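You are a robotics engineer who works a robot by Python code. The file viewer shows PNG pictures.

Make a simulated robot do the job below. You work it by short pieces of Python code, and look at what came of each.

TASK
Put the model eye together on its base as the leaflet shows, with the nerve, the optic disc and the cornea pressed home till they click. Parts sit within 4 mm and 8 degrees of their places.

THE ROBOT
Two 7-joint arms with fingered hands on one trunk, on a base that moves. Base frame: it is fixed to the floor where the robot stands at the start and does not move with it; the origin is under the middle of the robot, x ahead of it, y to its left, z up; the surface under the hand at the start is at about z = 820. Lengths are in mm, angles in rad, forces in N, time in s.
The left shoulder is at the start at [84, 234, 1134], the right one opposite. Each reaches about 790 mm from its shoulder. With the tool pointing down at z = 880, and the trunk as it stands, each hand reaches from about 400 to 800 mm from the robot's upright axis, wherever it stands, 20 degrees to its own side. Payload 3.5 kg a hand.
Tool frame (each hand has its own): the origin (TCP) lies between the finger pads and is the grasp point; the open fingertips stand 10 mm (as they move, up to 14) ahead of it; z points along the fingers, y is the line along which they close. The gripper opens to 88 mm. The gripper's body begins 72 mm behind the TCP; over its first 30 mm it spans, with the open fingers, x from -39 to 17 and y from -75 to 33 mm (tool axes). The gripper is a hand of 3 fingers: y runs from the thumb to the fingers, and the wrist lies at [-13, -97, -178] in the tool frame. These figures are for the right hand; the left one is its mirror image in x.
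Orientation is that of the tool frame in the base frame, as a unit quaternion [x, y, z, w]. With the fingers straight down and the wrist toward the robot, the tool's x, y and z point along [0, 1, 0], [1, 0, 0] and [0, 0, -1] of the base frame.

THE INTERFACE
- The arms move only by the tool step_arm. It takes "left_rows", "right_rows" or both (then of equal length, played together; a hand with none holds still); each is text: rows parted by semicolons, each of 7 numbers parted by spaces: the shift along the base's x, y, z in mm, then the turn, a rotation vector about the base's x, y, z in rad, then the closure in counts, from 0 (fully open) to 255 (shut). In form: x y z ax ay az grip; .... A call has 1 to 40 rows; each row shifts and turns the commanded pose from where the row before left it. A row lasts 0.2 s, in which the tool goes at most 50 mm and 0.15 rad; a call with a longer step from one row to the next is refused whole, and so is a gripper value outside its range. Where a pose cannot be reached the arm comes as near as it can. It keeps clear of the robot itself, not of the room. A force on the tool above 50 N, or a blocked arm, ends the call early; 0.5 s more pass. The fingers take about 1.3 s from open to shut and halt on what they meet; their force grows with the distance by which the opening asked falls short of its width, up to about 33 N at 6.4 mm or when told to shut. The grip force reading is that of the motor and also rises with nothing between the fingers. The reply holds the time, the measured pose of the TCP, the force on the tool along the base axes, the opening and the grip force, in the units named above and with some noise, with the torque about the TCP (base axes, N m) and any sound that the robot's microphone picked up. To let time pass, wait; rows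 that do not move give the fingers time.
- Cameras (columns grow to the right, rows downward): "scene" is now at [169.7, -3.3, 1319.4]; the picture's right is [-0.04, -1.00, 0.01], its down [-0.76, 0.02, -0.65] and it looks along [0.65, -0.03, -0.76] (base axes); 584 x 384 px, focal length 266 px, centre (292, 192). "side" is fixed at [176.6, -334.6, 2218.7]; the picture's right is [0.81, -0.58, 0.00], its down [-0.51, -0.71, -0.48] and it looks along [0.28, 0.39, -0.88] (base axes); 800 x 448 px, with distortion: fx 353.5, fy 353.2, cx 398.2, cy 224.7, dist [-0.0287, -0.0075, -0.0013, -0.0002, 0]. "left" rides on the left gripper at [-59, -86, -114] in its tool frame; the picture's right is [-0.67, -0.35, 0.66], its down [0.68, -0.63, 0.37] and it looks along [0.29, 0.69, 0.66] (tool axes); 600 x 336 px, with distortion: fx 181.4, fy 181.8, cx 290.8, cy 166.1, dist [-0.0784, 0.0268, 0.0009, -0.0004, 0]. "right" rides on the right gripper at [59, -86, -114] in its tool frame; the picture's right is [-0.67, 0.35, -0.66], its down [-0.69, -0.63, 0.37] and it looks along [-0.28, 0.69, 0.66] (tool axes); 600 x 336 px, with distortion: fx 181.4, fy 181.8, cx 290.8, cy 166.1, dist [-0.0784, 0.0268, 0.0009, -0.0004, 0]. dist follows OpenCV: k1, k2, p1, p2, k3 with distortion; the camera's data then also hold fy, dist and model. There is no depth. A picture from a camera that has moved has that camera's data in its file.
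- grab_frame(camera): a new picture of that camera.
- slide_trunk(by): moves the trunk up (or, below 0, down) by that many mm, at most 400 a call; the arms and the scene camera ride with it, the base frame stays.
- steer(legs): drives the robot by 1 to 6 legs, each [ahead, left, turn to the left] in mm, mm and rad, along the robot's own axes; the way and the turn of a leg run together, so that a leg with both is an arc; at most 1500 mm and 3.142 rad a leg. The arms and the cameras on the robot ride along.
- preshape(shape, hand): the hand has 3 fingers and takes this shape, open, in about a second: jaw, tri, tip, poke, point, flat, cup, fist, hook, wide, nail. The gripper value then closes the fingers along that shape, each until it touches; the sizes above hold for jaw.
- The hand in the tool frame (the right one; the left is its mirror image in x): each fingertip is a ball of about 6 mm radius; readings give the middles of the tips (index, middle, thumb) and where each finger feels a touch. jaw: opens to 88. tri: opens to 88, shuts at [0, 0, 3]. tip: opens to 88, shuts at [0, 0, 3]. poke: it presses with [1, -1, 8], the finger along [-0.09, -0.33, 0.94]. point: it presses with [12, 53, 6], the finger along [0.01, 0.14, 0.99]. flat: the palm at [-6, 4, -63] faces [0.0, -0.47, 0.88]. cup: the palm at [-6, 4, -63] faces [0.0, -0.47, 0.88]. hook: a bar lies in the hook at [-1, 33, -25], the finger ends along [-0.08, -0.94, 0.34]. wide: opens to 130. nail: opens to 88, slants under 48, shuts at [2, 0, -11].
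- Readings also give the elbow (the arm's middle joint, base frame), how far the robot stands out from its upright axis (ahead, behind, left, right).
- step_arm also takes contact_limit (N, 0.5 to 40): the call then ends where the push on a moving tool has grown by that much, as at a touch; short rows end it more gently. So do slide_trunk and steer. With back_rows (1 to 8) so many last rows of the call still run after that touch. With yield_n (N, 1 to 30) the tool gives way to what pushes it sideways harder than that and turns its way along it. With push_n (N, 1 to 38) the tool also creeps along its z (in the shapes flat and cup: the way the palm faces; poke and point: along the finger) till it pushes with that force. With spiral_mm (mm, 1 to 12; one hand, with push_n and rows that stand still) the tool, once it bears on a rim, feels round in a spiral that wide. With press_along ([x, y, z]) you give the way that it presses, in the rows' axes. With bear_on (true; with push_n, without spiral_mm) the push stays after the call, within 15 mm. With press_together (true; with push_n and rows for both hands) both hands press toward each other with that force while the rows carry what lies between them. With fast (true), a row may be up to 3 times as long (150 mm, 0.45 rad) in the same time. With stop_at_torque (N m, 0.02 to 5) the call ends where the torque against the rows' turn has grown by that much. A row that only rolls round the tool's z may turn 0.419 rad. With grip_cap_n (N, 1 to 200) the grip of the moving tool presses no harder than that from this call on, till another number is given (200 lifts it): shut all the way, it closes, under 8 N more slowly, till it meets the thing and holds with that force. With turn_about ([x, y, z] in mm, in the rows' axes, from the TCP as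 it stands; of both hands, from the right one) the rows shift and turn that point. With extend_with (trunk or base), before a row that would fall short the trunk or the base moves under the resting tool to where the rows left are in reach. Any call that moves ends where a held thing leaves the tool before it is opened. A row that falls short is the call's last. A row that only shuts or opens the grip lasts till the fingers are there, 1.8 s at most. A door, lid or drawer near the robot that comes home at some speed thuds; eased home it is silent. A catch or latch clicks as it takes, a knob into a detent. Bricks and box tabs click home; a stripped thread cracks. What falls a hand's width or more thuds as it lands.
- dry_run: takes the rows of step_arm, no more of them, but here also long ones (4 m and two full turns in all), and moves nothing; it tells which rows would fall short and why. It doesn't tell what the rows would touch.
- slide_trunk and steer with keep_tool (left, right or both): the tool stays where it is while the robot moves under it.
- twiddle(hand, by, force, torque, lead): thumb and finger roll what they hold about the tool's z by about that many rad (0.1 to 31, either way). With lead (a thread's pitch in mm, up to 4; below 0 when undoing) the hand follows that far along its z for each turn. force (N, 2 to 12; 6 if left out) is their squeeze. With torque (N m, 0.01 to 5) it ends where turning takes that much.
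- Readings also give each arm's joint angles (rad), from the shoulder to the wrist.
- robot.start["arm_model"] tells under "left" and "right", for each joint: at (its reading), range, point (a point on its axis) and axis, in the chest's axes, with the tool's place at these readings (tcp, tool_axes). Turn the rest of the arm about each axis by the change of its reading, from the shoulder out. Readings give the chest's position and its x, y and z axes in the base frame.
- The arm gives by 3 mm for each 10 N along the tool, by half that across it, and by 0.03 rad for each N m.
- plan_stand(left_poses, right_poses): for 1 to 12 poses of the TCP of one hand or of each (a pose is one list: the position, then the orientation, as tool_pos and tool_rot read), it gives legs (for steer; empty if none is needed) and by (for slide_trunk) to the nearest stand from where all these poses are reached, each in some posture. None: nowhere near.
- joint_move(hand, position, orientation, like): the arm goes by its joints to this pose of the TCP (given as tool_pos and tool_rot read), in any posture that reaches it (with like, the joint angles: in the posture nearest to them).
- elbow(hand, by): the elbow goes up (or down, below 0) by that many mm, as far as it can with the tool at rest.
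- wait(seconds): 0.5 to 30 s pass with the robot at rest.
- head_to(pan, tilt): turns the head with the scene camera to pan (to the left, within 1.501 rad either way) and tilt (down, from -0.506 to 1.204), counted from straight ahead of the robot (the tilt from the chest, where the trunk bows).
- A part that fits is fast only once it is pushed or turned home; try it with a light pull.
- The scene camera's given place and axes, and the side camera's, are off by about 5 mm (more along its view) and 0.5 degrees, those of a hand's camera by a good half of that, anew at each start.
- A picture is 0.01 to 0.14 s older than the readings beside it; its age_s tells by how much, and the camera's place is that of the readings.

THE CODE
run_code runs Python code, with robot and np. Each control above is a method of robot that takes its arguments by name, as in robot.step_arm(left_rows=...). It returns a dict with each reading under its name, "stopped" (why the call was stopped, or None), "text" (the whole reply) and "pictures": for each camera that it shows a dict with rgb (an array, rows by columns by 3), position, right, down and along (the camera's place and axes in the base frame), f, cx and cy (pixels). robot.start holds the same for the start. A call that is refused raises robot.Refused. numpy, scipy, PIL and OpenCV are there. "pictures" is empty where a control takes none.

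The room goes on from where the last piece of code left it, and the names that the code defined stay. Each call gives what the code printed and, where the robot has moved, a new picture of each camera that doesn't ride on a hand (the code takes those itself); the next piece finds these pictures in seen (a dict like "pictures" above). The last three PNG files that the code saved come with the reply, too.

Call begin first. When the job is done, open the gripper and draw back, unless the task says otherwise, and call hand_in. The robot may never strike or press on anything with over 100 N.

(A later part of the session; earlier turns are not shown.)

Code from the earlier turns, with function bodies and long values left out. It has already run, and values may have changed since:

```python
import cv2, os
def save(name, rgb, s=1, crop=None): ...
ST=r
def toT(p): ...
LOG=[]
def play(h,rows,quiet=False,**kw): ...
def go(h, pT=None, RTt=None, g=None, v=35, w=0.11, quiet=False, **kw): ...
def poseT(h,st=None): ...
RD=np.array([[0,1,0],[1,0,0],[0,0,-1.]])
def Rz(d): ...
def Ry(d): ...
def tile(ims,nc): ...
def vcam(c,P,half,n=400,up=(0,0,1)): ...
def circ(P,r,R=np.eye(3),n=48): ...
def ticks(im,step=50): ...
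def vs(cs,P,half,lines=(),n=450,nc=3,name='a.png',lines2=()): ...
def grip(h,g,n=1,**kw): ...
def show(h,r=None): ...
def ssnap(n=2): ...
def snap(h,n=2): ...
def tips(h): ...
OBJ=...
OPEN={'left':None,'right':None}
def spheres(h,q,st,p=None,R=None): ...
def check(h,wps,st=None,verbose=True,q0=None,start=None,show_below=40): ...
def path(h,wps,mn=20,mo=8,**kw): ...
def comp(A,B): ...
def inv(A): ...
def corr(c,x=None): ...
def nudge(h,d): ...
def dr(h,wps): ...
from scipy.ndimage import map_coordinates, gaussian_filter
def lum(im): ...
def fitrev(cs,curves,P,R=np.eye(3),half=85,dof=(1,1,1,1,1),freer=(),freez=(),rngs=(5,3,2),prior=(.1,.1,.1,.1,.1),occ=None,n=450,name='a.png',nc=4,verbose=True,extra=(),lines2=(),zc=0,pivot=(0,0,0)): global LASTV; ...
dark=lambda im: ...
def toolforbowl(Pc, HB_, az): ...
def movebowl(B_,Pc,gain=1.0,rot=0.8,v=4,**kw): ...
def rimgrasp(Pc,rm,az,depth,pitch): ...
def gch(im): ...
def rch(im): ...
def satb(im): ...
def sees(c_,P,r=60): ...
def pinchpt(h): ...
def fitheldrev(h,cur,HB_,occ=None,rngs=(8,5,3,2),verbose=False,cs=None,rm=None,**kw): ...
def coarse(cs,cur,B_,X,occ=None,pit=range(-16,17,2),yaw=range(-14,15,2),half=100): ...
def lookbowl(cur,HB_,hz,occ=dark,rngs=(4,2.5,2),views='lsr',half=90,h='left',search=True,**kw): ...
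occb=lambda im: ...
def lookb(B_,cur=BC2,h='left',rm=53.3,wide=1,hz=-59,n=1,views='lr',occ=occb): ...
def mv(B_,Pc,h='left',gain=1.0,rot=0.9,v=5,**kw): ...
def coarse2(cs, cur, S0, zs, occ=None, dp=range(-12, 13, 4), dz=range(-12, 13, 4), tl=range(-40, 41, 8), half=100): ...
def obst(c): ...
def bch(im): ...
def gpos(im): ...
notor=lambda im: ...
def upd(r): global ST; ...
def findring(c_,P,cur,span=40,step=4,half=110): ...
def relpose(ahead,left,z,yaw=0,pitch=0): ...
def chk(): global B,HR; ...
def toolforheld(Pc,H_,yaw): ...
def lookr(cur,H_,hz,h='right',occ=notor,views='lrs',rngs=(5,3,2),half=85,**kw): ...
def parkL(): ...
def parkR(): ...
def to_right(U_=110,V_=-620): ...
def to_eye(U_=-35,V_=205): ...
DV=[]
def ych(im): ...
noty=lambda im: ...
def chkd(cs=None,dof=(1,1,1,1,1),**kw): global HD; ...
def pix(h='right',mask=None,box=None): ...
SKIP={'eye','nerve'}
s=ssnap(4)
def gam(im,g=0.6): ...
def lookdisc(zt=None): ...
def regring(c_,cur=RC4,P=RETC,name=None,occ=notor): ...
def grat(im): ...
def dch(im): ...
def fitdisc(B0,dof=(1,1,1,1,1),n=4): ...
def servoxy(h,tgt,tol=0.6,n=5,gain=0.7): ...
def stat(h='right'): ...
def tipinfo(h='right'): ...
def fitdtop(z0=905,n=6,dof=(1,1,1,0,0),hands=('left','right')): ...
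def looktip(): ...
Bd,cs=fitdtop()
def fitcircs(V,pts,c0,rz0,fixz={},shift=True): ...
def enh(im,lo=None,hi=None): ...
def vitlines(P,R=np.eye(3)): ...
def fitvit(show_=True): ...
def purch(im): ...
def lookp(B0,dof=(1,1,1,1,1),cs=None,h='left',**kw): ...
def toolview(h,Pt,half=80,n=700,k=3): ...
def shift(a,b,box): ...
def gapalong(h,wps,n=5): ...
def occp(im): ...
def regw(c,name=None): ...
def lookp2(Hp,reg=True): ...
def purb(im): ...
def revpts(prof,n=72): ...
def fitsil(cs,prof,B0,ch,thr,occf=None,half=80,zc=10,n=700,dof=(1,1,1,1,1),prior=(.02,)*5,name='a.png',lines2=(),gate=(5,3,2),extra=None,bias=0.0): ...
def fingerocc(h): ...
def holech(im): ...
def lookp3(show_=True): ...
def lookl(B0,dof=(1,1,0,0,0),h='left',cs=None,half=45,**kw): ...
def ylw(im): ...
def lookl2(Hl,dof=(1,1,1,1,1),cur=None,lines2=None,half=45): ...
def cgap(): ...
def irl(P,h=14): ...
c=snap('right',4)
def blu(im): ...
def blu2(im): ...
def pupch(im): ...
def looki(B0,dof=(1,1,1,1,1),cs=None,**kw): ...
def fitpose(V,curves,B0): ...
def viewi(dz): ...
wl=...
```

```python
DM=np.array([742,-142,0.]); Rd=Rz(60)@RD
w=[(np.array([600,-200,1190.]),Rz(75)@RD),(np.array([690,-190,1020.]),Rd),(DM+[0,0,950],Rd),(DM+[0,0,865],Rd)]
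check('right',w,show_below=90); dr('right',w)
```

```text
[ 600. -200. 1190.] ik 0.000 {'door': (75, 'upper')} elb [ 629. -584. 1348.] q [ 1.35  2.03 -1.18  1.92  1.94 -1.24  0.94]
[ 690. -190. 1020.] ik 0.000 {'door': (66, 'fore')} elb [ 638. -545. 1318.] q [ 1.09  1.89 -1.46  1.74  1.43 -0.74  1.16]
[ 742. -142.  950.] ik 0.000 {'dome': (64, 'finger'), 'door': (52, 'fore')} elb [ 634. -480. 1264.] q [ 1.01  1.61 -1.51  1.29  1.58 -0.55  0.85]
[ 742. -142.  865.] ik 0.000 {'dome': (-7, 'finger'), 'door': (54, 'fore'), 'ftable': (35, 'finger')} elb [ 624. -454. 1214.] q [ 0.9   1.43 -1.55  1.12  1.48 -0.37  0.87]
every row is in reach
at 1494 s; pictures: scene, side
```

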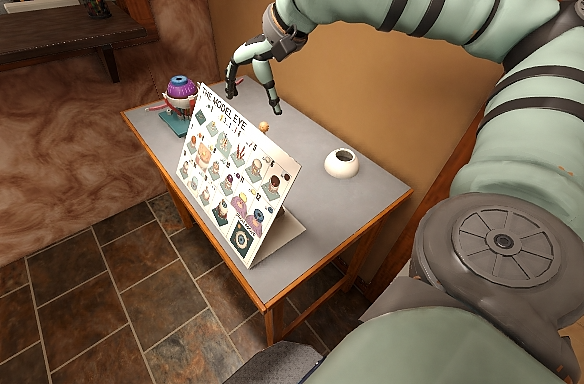

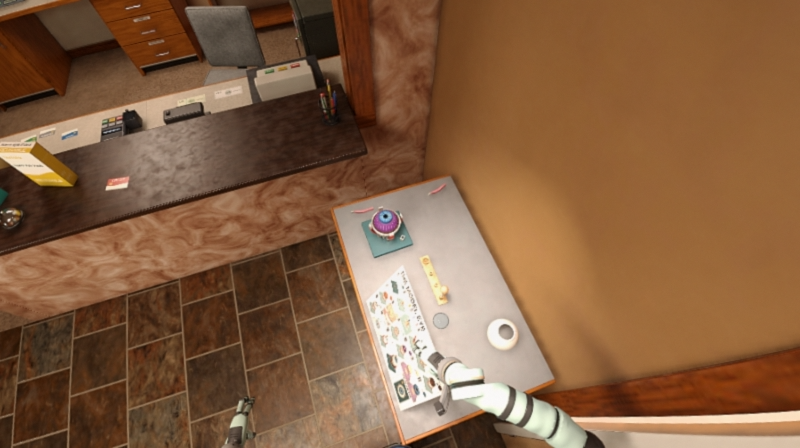

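```python
def gaps(h,below=70):
    best={}
    for c,r_,nm in spheres(h,ST[h+'_joint angles'],ST):
        for k,d in obst(c).items():
            if k=='table' and nm=='finger': continue
            if k not in best or d-r_<best[k][0]: best[k]=(round(d-r_),nm)
    return {k:v for k,v in best.items() if v[0]<below}
DV2=[]
for p,R in w[:3]:
    path('right',[(p,R)],mn=35,v=22,w=0.07); print(gaps('right'),ST['right_joint angles'])
    if p[2]<1100: upd(robot.wait(seconds=0.5)); DV2.append(snap('right',4))
V=vs(DV2,DM+[0,0,850],75,n=650,nc=3)
```

```text
right T [ 598.  -200.  1190.2] F [0.38 0.11 0.5 ] open 82.5 gf 0.0 elb [ 626. -585. 1352.]  ['stops so far: 1']
{} [1.3, 2.039, -1.133, 1.923, 1.944, -1.216, 0.93]
right T [ 687.9  -190.95 1019.1 ] F [-0.54  0.05  0.7 ] open 82.5 gf 0.0 elb [ 634. -542. 1319.]  ['stops so far: 1']
{'door': (68, 'fore')} [0.995, 1.88, -1.363, 1.735, 1.44, -0.747, 1.162]
right T [ 742.11 -139.24  950.1 ] F [ 0.01  1.04 -0.4 ] open 82.5 gf 0.0 elb [ 630. -476. 1262.]  ['stops so far: 1']
{'dome': (66, 'finger'), 'door': (53, 'fore')} [0.979, 1.59, -1.464, 1.267, 1.587, -0.557, 0.831]
at 1502 s; pictures: scene, side, a.png
```

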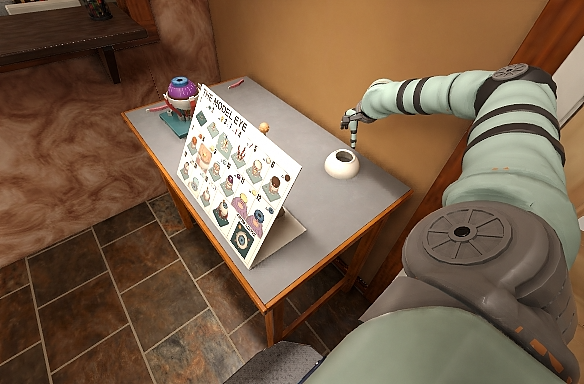

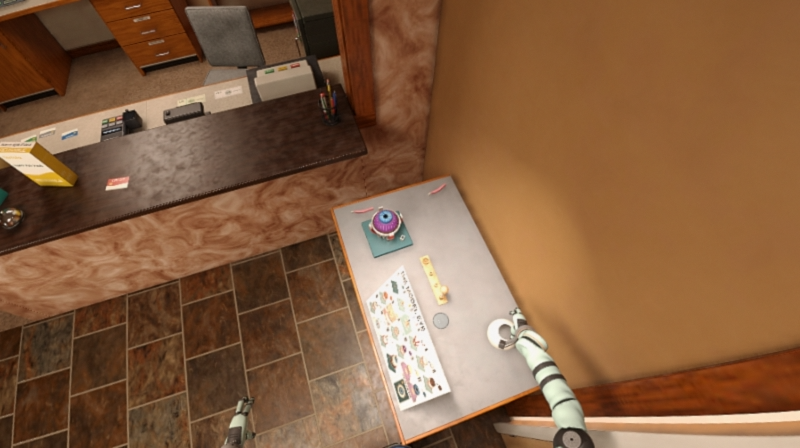

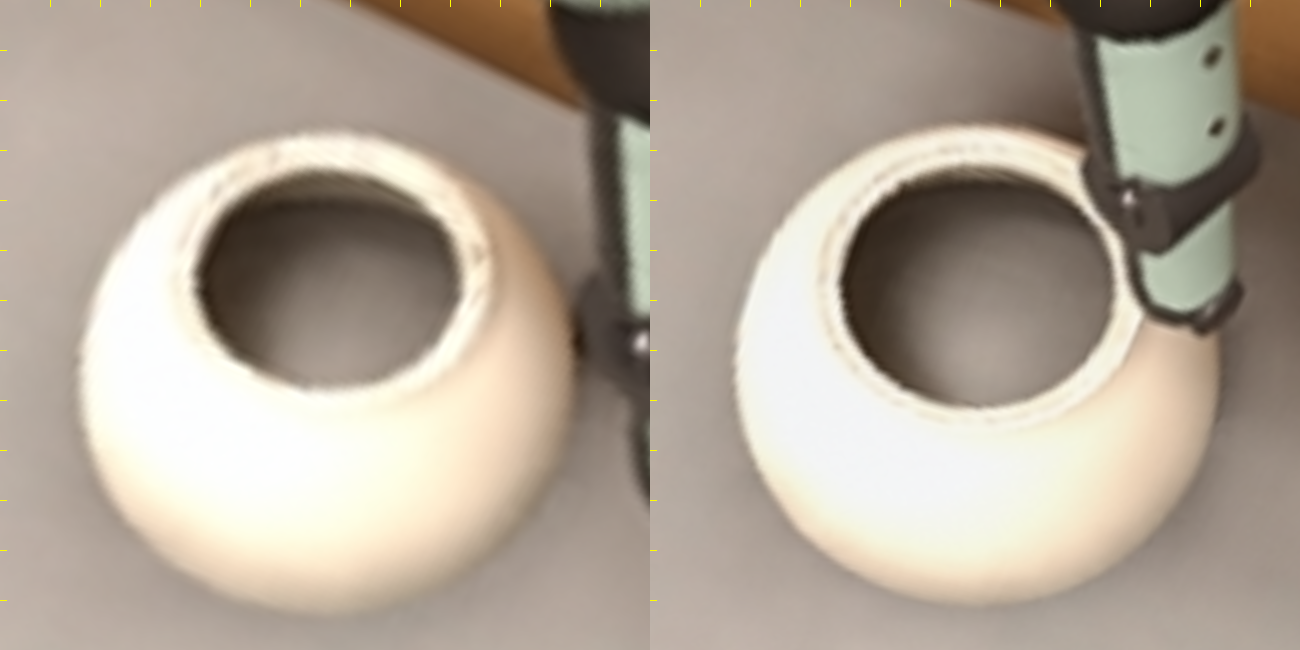

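```python
path('right',[(DM+[0,0,900],Rd)],mn=35,v=12); print(gaps('right'),ST['right_joint angles']); upd(robot.wait(seconds=0.5)); DV2.append(snap('right',4))
def lum2(im): return gaussian_filter(lum(im),1.0)
DC=[dict(r=28.7,z=49.5,ch=lum2,pol=-1,thr=0.01)]
Bm=fitrev(DV2,DC,DM+[0,0,820],dof=(1,1,0,0,0),freer=[0],freez=[0],half=75,n=600,zc=30,nc=3,rngs=(5,3,2),prior=(.02,)*5,occ=None,name='b.png')
def whch(im):
    a=gaussian_filter(np.asarray(im,np.float32),(1.5,1.5,0)); return a[...,0]/255
V=[vcam(corr(DV[1]),DM+[0,0,862],45,900)]
save('c.png',ticks(V[0]['rgb']))
DPROF=[(np.sqrt(60.5**2-z**2),z) for z in np.linspace(0,48.6,14)]+[(36,52.5)]
Bs=fitsil(DV2,DPROF,(Bm[0],np.eye(3)),whch,0.8,half=75,zc=30,n=600,dof=(1,1,1,0,0))
```

```text
right T [ 742.95 -143.89  900.5 ] F [0.36 0.21 0.3 ] open 82.5 gf 0.0 elb [ 629. -467. 1236.]  ['stops so far: 1']
{'dome': (16, 'finger'), 'door': (56, 'fore')} [0.899, 1.499, -1.477, 1.185, 1.51, -0.449, 0.852]
fit [ 744.67 -141.44  820.  ] axis deg [0. 0.] r [np.float64(29.3)] z [np.float64(47.5)] med px 0.19 n [90, 90, 83]
sil [ 746.14 -138.37  814.58] axis [0. 0.] med 0.36 [134, 166, 157]
at 1504 s; pictures: scene, side, b.png, c.png, a.png
```

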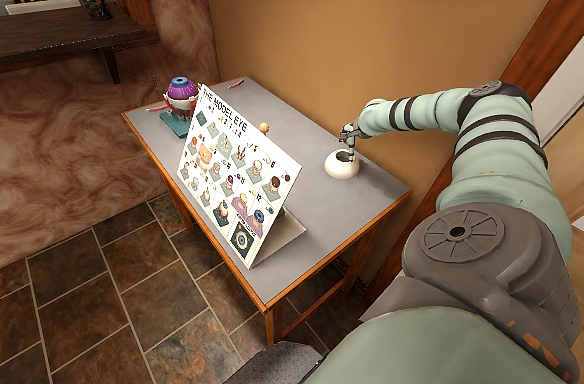

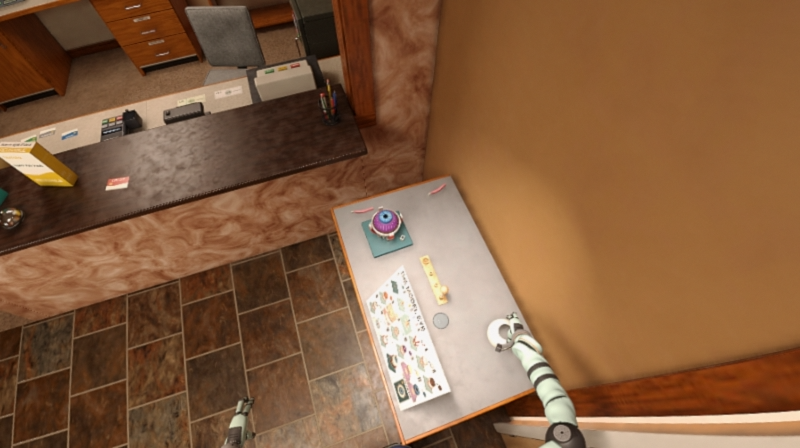

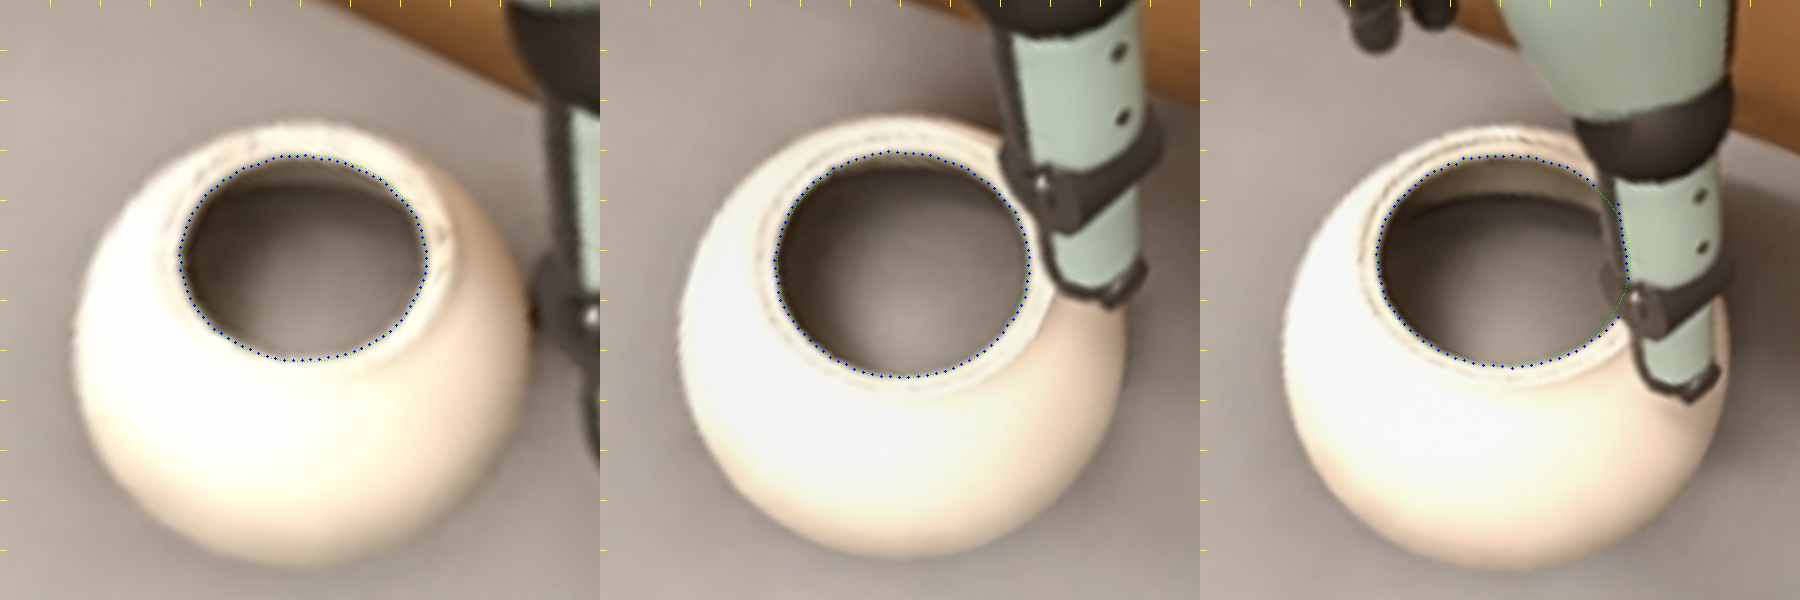

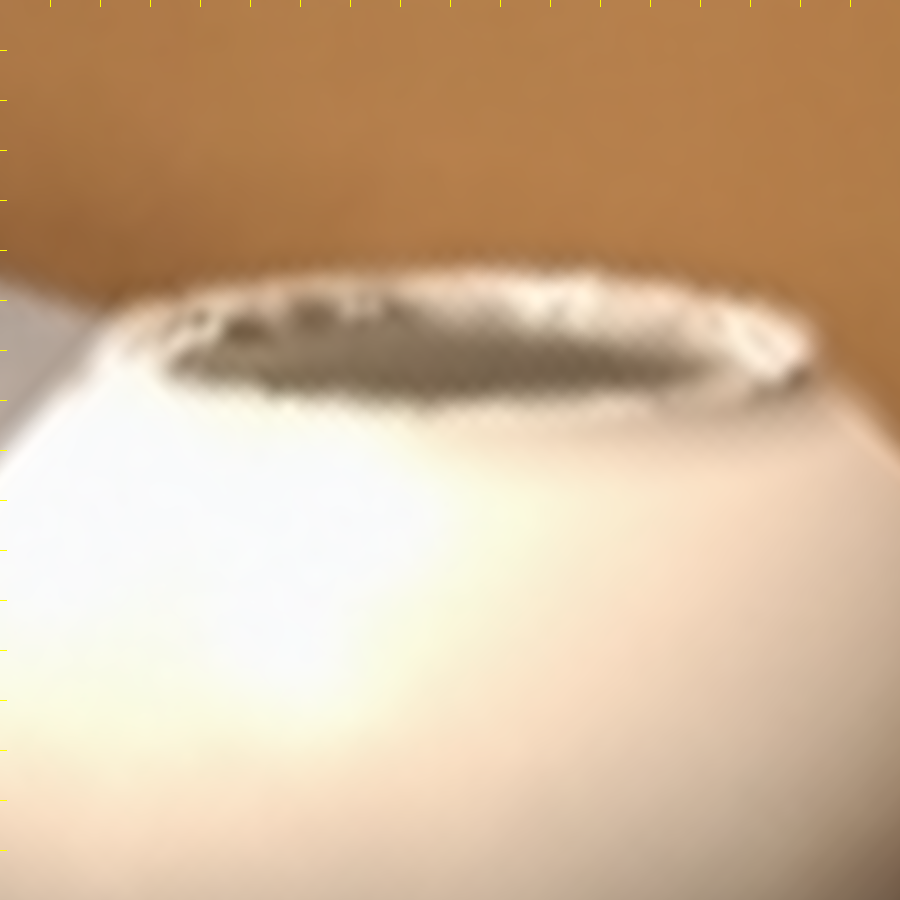

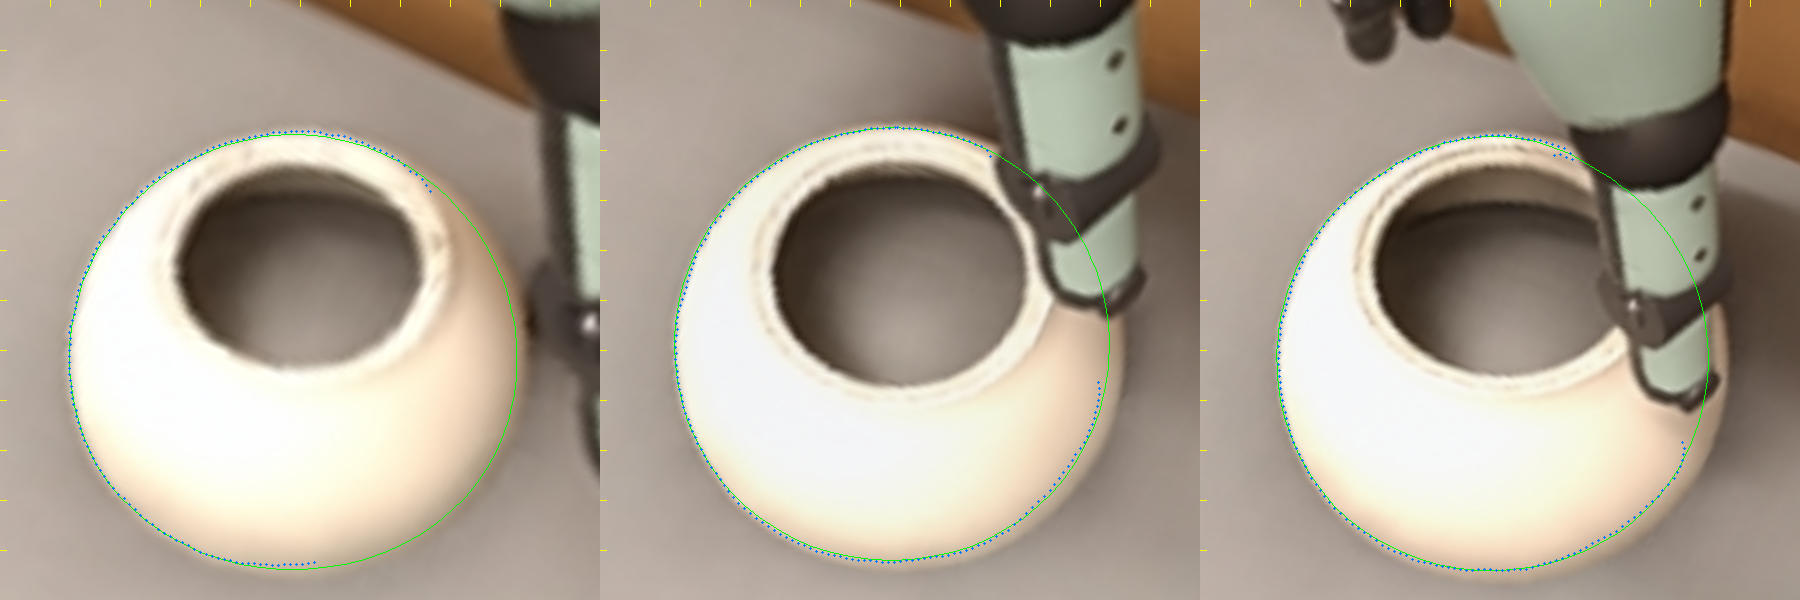

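```python
DM=np.array([744.7,-141.4,0]); OBJ['dome']=[744.7,-141.4,61,873]; SKIP.add('dome')
def domegrasp(Pbase,az,pitch=26,mid=(32.8,47.2),xo=1.0):
    R=Rz(az)@Ry(-pitch)@RD
    m=np.array(Pbase,float)+Rz(az)@[mid[0],0,mid[1]]
    return m-R@[-xo,0,3.0],R
pg,Rg=domegrasp(DM+[0,0,820],60); print(pg,Rg)
w=[(pg-Rg[:,2]*45,Rg),(pg,Rg)]
OPEN['right']=26; check('right',w,show_below=80); OPEN['right']=None; dr('right',w)
```

```text
[ 759.58 -113.63  869.9 ] [[-0.87  0.45  0.22]
 [ 0.5   0.78  0.38]
 [ 0.    0.44 -0.9 ]]
[ 750. -131.  910.] ik 0.001 {'door': (52, 'fore'), 'ftable': (71, 'finger')} elb [ 641. -520. 1189.] q [ 0.36  1.46 -0.87  1.36 -0.   -0.5   2.09]
[ 760. -114.  870.] ik 0.000 {'door': (54, 'fore'), 'ftable': (32, 'finger')} elb [ 626. -499. 1146.] q [ 0.4   1.29 -0.86  1.13 -0.14 -0.39  2.07]
every row is in reach
at 1504 s; pictures: scene, side
```

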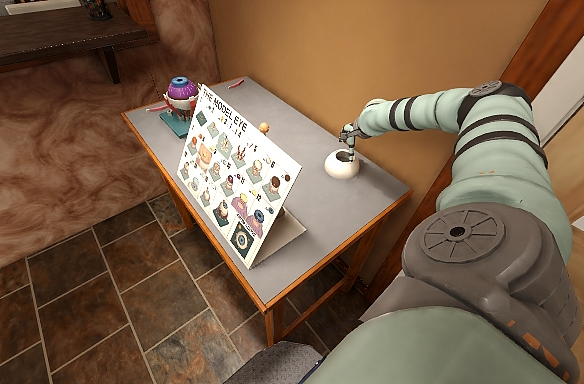

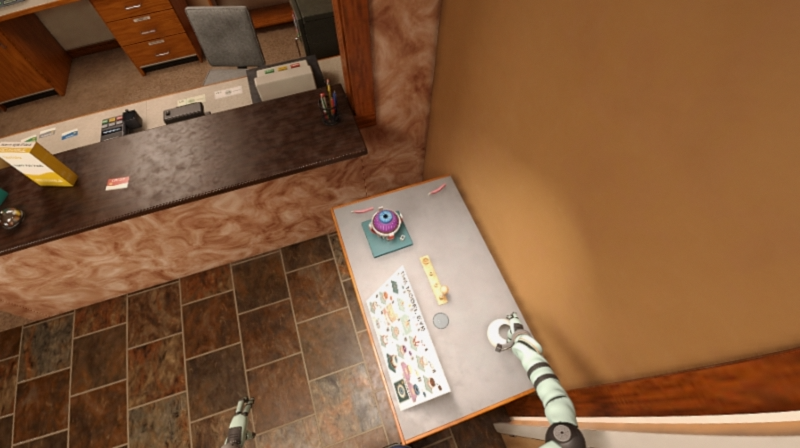

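```python
go('right',DM+[0,0,925],v=10,quiet=True)
go('right',pg-Rg[:,2]*50,Rg,g=175,v=10,w=0.05,quiet=True); print(gaps('right'),ST['right_joint angles'])
go('right',pg-Rg[:,2]*18,Rg,v=6,quiet=True,contact_limit=2); show('right')
DC=[dict(r=29.3,z=47.5,ch=lum2,pol=-1,thr=0.01)]
def occg(im):
    a=np.asarray(im,np.float32); m=(a[...,1]>a[...,0]+2)&(lum(im)>0.25)&(lum(im)<0.85)
    return cv2.dilate(cv2.erode(m.astype(np.uint8),np.ones((7,7))),np.ones((31,31)))
def dml(B):
    return [B[0]+circ(np.array([0,0,z]),r_)@B[1].T for r_,z in ((60.5,0),(35.5,52))]
def lookd(B0,dof=(1,1,0,0,0),h='right',cs=None,half=80,**kw):
    cs=cs or [snap(h,3)]
    B_=fitrev(cs,DC,*B0,dof=dof,half=half,n=750,zc=30,rngs=(4,3,2),prior=(.05,)*5,occ=occg,lines2=[circ(t,6) for t in tips(h)]+dml(B0),**kw)
    H_=comp(inv(poseT(h)),B_); print('  in tool',H_[0],H_[1][:,2],'tips in part',[np.round([np.hypot(*x[:2]),x[2]],1).tolist() for x in (np.array(tips(h))-B_[0])@B_[1]],ST.get(h+'_touch'))
    return B_,H_
upd(robot.wait(seconds=0.5)); Bm,Hm=lookd((DM+[0,0,820],np.eye(3)))
```

```text
{'door': (52, 'fore')} [0.356, 1.482, -0.873, 1.393, 0.012, -0.513, 2.108]
right T [ 756.06 -120.43  886.4 ] F [-1.04 -0.72  0.  ] open 28.3 gf 0.0 elb [ 630. -504. 1164.]  ['stops so far: 1']
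fit [ 746.75 -142.43  820.  ] axis deg [0. 0.] r [np.float64(29.3)] z [np.float64(47.5)] med px 0.81 n [79]
  in tool [ -2.83 -50.3   49.41] [ 0.    0.44 -0.9 ] tips in part [[44.2, 72.6], [43.2, 73.4], [6.6, 55.7]] None
at 1510 s; pictures: scene, side, a.png
```

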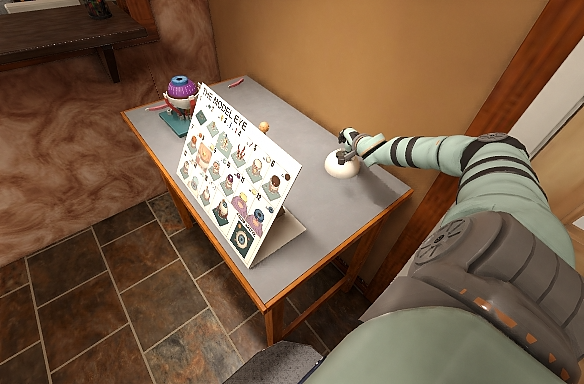

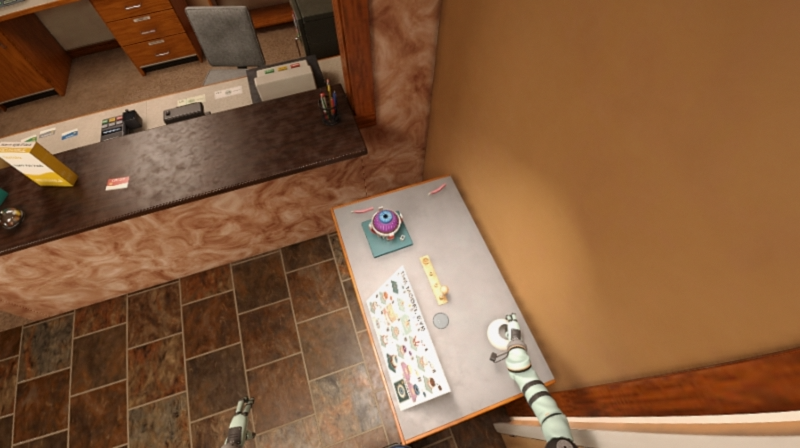

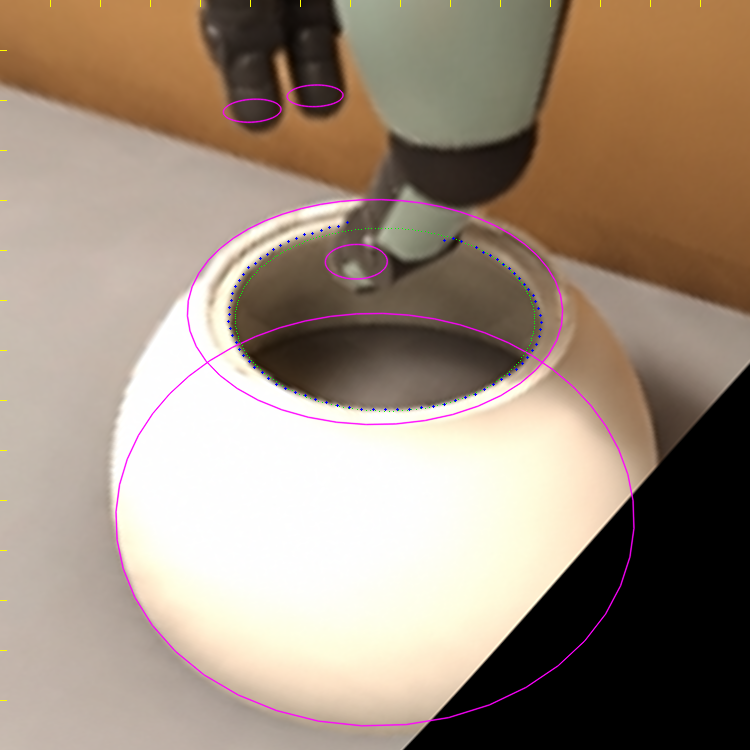

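```python
c4=snap('right',5)
for r_ in (29.3,30):
    DC[0]['r']=r_; Bm,Hm=lookd((DM+[0,0,820],np.eye(3)),dof=(1,1,1,0,0),cs=[c4])
DC[0]['r']=29.5
b=fitrev(DV2+[c4],DC,DM+[0,0,820],dof=(1,1,1,0,0),freer=[0],half=50,n=450,zc=45,nc=4,rngs=(5,3,2),prior=(.02,)*5,occ=occg,name='b.png')
```

```text
fit [ 743.57 -144.17  823.75] axis deg [0. 0.] r [np.float64(29.3)] z [np.float64(47.5)] med px 0.17 n [78]
  in tool [ -0.92 -51.45  44.7 ] [ 0.    0.44 -0.9 ] tips in part [[47.0, 68.9], [46.5, 69.7], [8.9, 51.9]] None
fit [ 745.81 -142.82  821.81] axis deg [0. 0.] r [np.float64(30.0)] z [np.float64(47.5)] med px 0.16 n [78]
  in tool [ -2.21 -50.24  47.43] [ 0.    0.44 -0.9 ] tips in part [[44.9, 70.8], [44.1, 71.6], [7.0, 53.9]] None
fit [ 743.43 -142.4   822.68] axis deg [0. 0.] r [np.float64(28.9)] z [np.float64(47.5)] med px 0.22 n [90, 90, 74, 68]
at 1510 s; pictures: a.png, b.png
```

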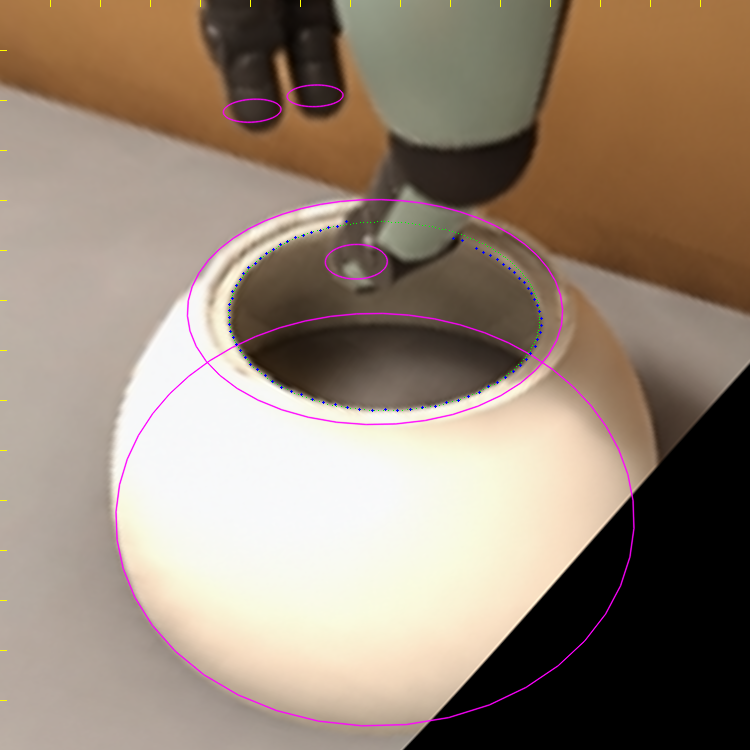

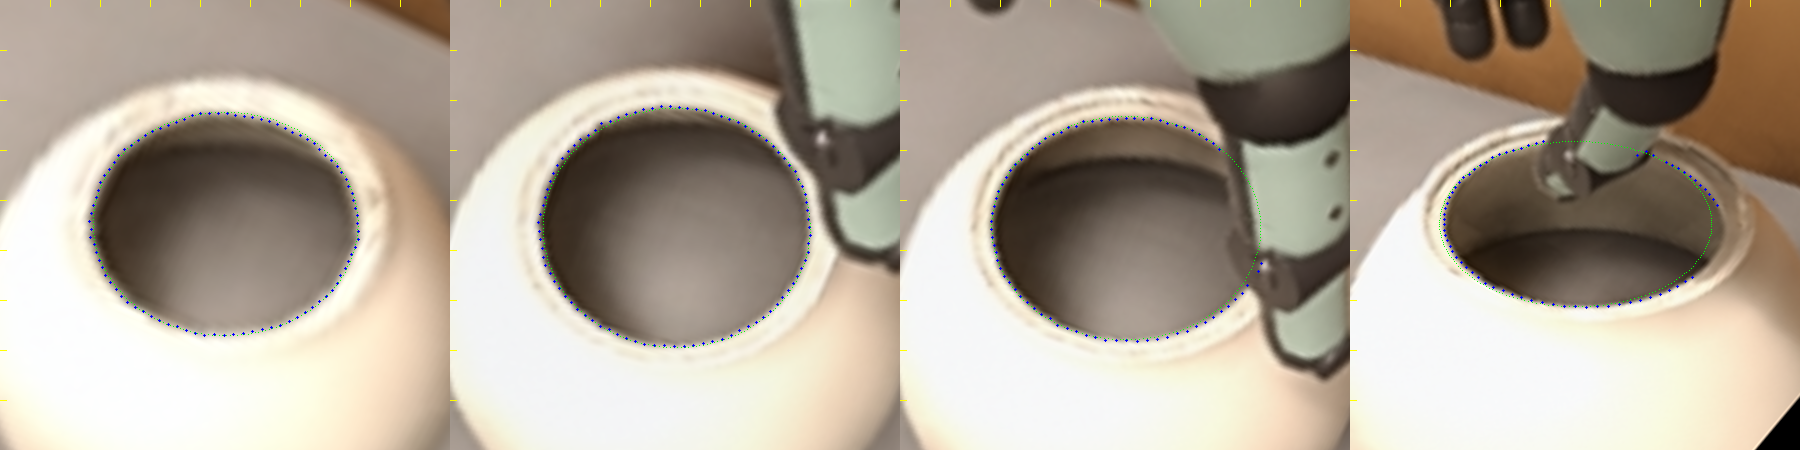

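```python
DC=[dict(r=29.5,z=50,ch=lum2,pol=-1,thr=0.01)]
def dml(B): return [B[0]+circ(np.array([0,0,z]),r_)@B[1].T for r_,z in ((60.5,0),(35.7,54.3))]
DM=np.array([744.2,-143.8,0])
pg,Rg=domegrasp(DM+[0,0,820.5],60,mid=(32.8,49.3))
r=go('right',pg,Rg,v=3,quiet=True,contact_limit=2); show('right')
upd(robot.wait(seconds=0.5)); Bm,Hm=lookd((DM+[0,0,820.5],np.eye(3)),dof=(1,1,1,0,0),name='b.png')
grip('right',255,1,grip_cap_n=8); grip('right',255,3); show('right'); print(ST['right_fingertips'])
Bm,Hm=lookd(Bm,dof=(1,1,1,1,1))
```

```text
right T [ 758.68 -116.22  872.1 ] F [ 0.49 -0.59  0.8 ] open 28.3 gf 0.1 elb [ 626. -503. 1148.]  ['stops so far: 1']
fit [ 744.03 -142.68  820.61] axis deg [0. 0.] r [np.float64(29.5)] z [np.float64(50.0)] med px 0.21 n [75]
  in tool [ -0.53 -49.93  32.84] [-0.    0.44 -0.9 ] tips in part [[50.2, 58.0], [49.8, 58.8], [12.3, 40.7]] None
right T [ 758.82 -115.97  872.5 ] F [-0.4  0.3  0.5] open 2.6 gf 5.5 elb [ 626. -503. 1148.]  ['left_mean force: [-0.04, -0.07, 0.16]', 'right_mean force: [0.14, -0.27, 0.3]', 'right_touch: [[3.9, 1.3, 3.4], [-9.3, 1.2, 2.7], [0.0, -4.8, 3.7]]', 'stops so far: 1']
[[6.5, 5.8, 3.0], [-8.8, 5.9, 3.4], [0.2, -7.7, 2.8]]
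fit [ 741.14 -144.05  820.49] axis deg [ 2.12 -0.17] r [np.float64(29.5)] z [np.float64(50.0)] med px 0.2 n [79]
  in tool [  1.35 -52.79  31.89] [-0.04  0.46 -0.89] tips in part [[39.5, 52.3], [40.0, 52.5], [26.8, 46.5]] [[3.9, 1.3, 3.4], [-9.3, 1.2, 2.7], [0.0, -4.8, 3.7]]
at 1515 s; pictures: scene, side, b.png, a.png
```

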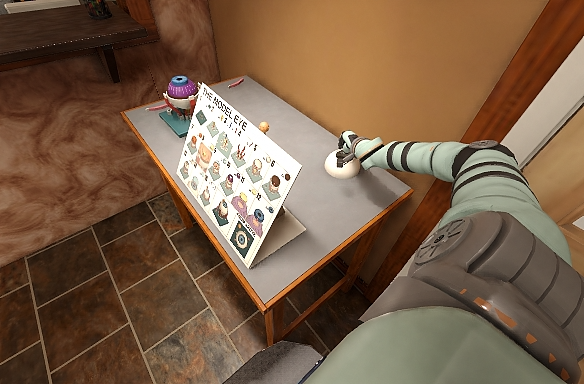

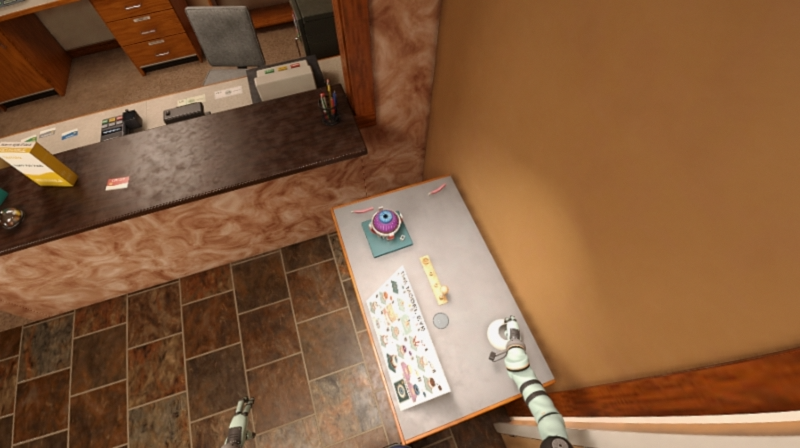

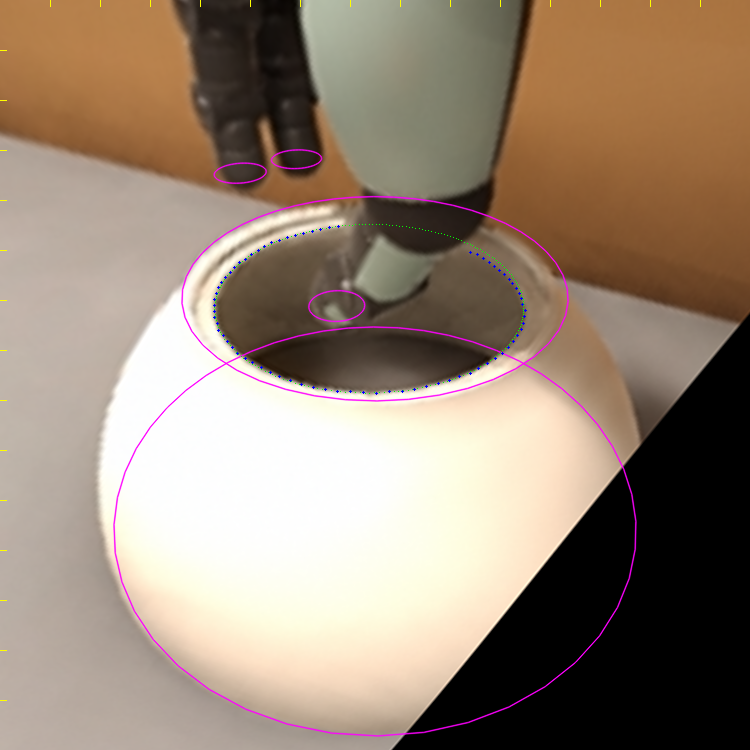

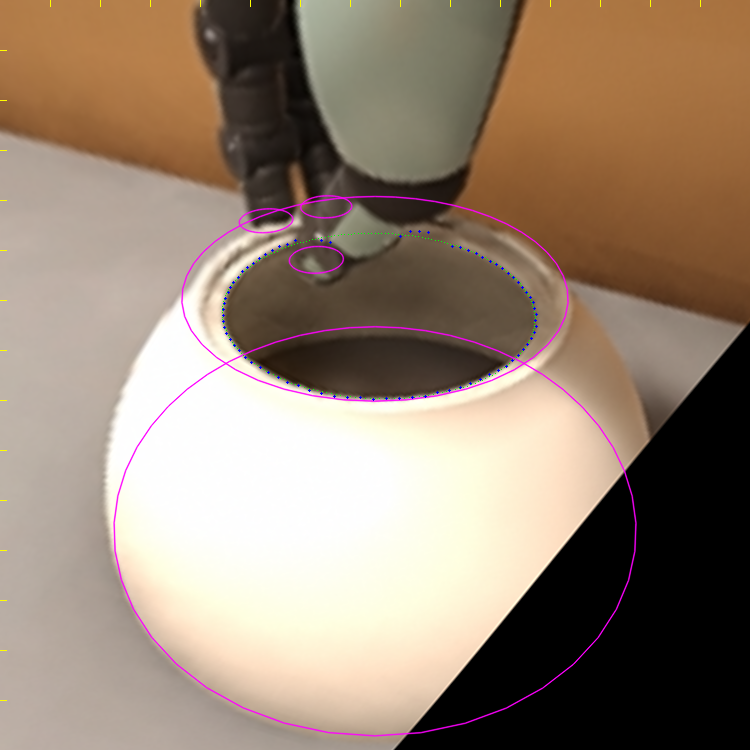

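```python
import inspect
stat('right')
```

```text
[ 303.14 -533.58  872.5 ] F [ 0.21 -0.22  0.3 ] [[3.9, 1.3, 3.4], [-9.3, 1.2, 2.7], [0.0, -4.8, 3.7]] 2.6
at 1515 s; pictures: none, as the robot has not moved
```

```python
print(Hm[0],Hm[1]); print(DC); print(DPROF)
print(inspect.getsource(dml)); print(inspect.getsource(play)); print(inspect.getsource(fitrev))
Bd=comp(poseT('right'),Hm); print(Bd[0])
c=snap('right',3); s=ssnap(3)
vs([c,s],Bd[0]+[0,0,35],90,lines=dml(Bd),n=700,nc=2)
save('b.png',c['rgb'])
print(ST['text'])
```

```text
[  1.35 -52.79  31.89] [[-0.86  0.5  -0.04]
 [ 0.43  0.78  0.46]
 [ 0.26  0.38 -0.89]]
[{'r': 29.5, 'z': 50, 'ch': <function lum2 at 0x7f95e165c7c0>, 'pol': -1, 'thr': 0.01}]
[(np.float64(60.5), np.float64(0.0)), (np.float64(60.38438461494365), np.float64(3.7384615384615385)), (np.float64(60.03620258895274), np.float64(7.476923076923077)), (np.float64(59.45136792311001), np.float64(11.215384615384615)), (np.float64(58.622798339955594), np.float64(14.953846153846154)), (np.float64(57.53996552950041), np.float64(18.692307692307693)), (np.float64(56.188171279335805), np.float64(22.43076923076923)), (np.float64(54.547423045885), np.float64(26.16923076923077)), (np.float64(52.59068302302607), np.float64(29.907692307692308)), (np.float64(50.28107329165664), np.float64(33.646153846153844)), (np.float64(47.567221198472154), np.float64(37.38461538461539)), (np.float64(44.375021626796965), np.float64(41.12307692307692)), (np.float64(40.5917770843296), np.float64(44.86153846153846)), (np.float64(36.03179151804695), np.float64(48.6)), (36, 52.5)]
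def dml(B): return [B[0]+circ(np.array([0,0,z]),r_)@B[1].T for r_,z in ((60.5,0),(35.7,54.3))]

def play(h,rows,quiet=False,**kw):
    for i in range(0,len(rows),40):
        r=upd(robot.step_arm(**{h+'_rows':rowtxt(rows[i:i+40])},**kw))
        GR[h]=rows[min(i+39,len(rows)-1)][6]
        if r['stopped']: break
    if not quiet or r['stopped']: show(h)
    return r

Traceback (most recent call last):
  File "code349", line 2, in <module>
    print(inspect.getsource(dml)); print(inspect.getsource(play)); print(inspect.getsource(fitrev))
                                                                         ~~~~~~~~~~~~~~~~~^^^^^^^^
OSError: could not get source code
at 1515 s; pictures: none, as the robot has not moved
```

```python
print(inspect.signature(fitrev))
Bd=comp(poseT('right'),Hm); print(Bd[0])
c=snap('right',3); s=ssnap(3)
vs([c,s],Bd[0]+[0,0,35],90,lines=dml(Bd),n=700,nc=2)
save('b.png',c['rgb'])
print(ST['text'])
```

```text
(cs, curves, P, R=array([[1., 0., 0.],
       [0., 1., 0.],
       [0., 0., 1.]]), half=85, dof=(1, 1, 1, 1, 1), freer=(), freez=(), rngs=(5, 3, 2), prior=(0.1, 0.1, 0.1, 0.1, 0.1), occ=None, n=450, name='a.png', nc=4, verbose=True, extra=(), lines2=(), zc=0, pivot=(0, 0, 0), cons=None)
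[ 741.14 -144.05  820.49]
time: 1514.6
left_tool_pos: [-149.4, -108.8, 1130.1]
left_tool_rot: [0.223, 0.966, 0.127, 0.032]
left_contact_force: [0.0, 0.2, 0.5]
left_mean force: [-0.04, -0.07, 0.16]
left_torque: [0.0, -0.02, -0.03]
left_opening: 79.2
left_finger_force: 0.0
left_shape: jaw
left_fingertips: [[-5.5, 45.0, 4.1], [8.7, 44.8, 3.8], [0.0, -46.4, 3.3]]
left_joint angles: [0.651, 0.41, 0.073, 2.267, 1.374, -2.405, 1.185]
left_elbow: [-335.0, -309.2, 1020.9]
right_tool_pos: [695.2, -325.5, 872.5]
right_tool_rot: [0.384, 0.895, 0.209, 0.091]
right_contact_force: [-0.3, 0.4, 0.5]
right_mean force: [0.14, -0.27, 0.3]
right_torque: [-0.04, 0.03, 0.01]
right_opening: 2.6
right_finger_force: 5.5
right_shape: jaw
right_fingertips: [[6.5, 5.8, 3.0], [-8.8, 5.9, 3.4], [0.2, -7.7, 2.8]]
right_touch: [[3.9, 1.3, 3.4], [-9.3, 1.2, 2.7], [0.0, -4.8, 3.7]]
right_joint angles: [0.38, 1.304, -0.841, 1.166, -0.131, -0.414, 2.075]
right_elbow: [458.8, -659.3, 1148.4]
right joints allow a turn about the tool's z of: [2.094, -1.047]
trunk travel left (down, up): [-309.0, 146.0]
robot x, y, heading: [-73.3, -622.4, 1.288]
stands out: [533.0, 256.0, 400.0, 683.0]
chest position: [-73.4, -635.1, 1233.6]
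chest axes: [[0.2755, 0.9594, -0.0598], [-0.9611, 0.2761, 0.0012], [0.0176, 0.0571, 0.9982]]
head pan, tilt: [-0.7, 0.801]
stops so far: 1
at 1515 s; pictures: a.png, b.png
```

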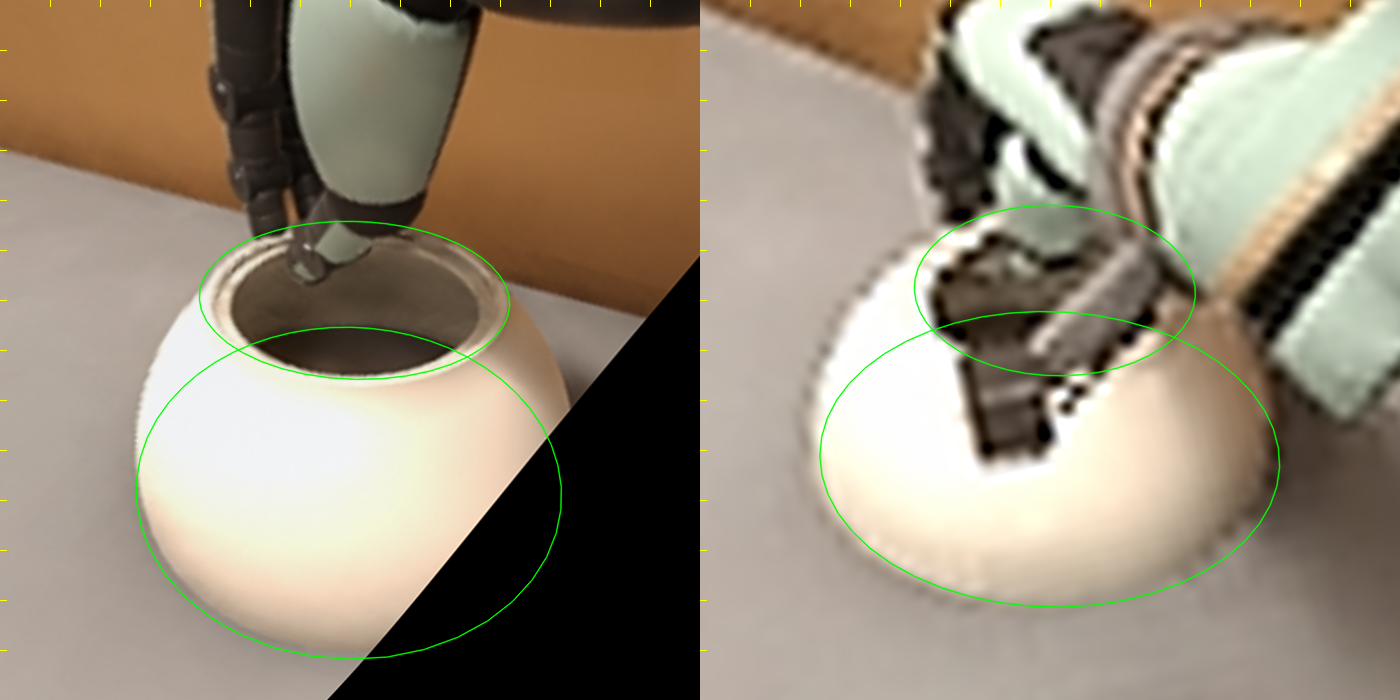

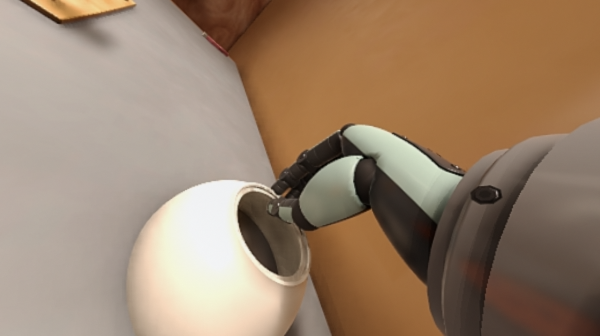

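```python
Pt=Hm[0]+Hm[1]@[0,0,35]
tv0=toolview('right',Pt,90)
for i in range(3):
    nudge('right',[0,0,2.5]); stat('right'); print(ST['right_finger_force'])
tv1=toolview('right',Pt,90)
save('a.png',tile([ticks(tv0['rgb'].copy()),ticks(tv1['rgb'].copy())],2))
print(shift(tv0,tv1,(210,300,480,400)))
```

```text
[ 303.23 -532.82  875.5 ] F [-0.21  0.14 -0.12] [[3.6, 2.1, 2.6], [-9.0, 1.1, 3.7], [0.2, -3.7, 4.1]] 2.8
6.0
[ 303.56 -534.29  877.8 ] F [-0.32 -0.53 -0.67] [[3.7, 1.8, 3.6], [-8.7, 1.2, 3.1], [0.0, -3.9, 4.0]] 2.8
6.1
[ 301.59 -533.62  878.7 ] F [ 0.06 -0.24 -0.54] [[4.8, 2.2, 2.8], [-8.7, 1.4, 2.9], [0.1, -3.8, 4.4]] 2.8
5.5
(np.int64(4), np.int64(8), 0.953)
at 1517 s; pictures: scene, side, a.png
```

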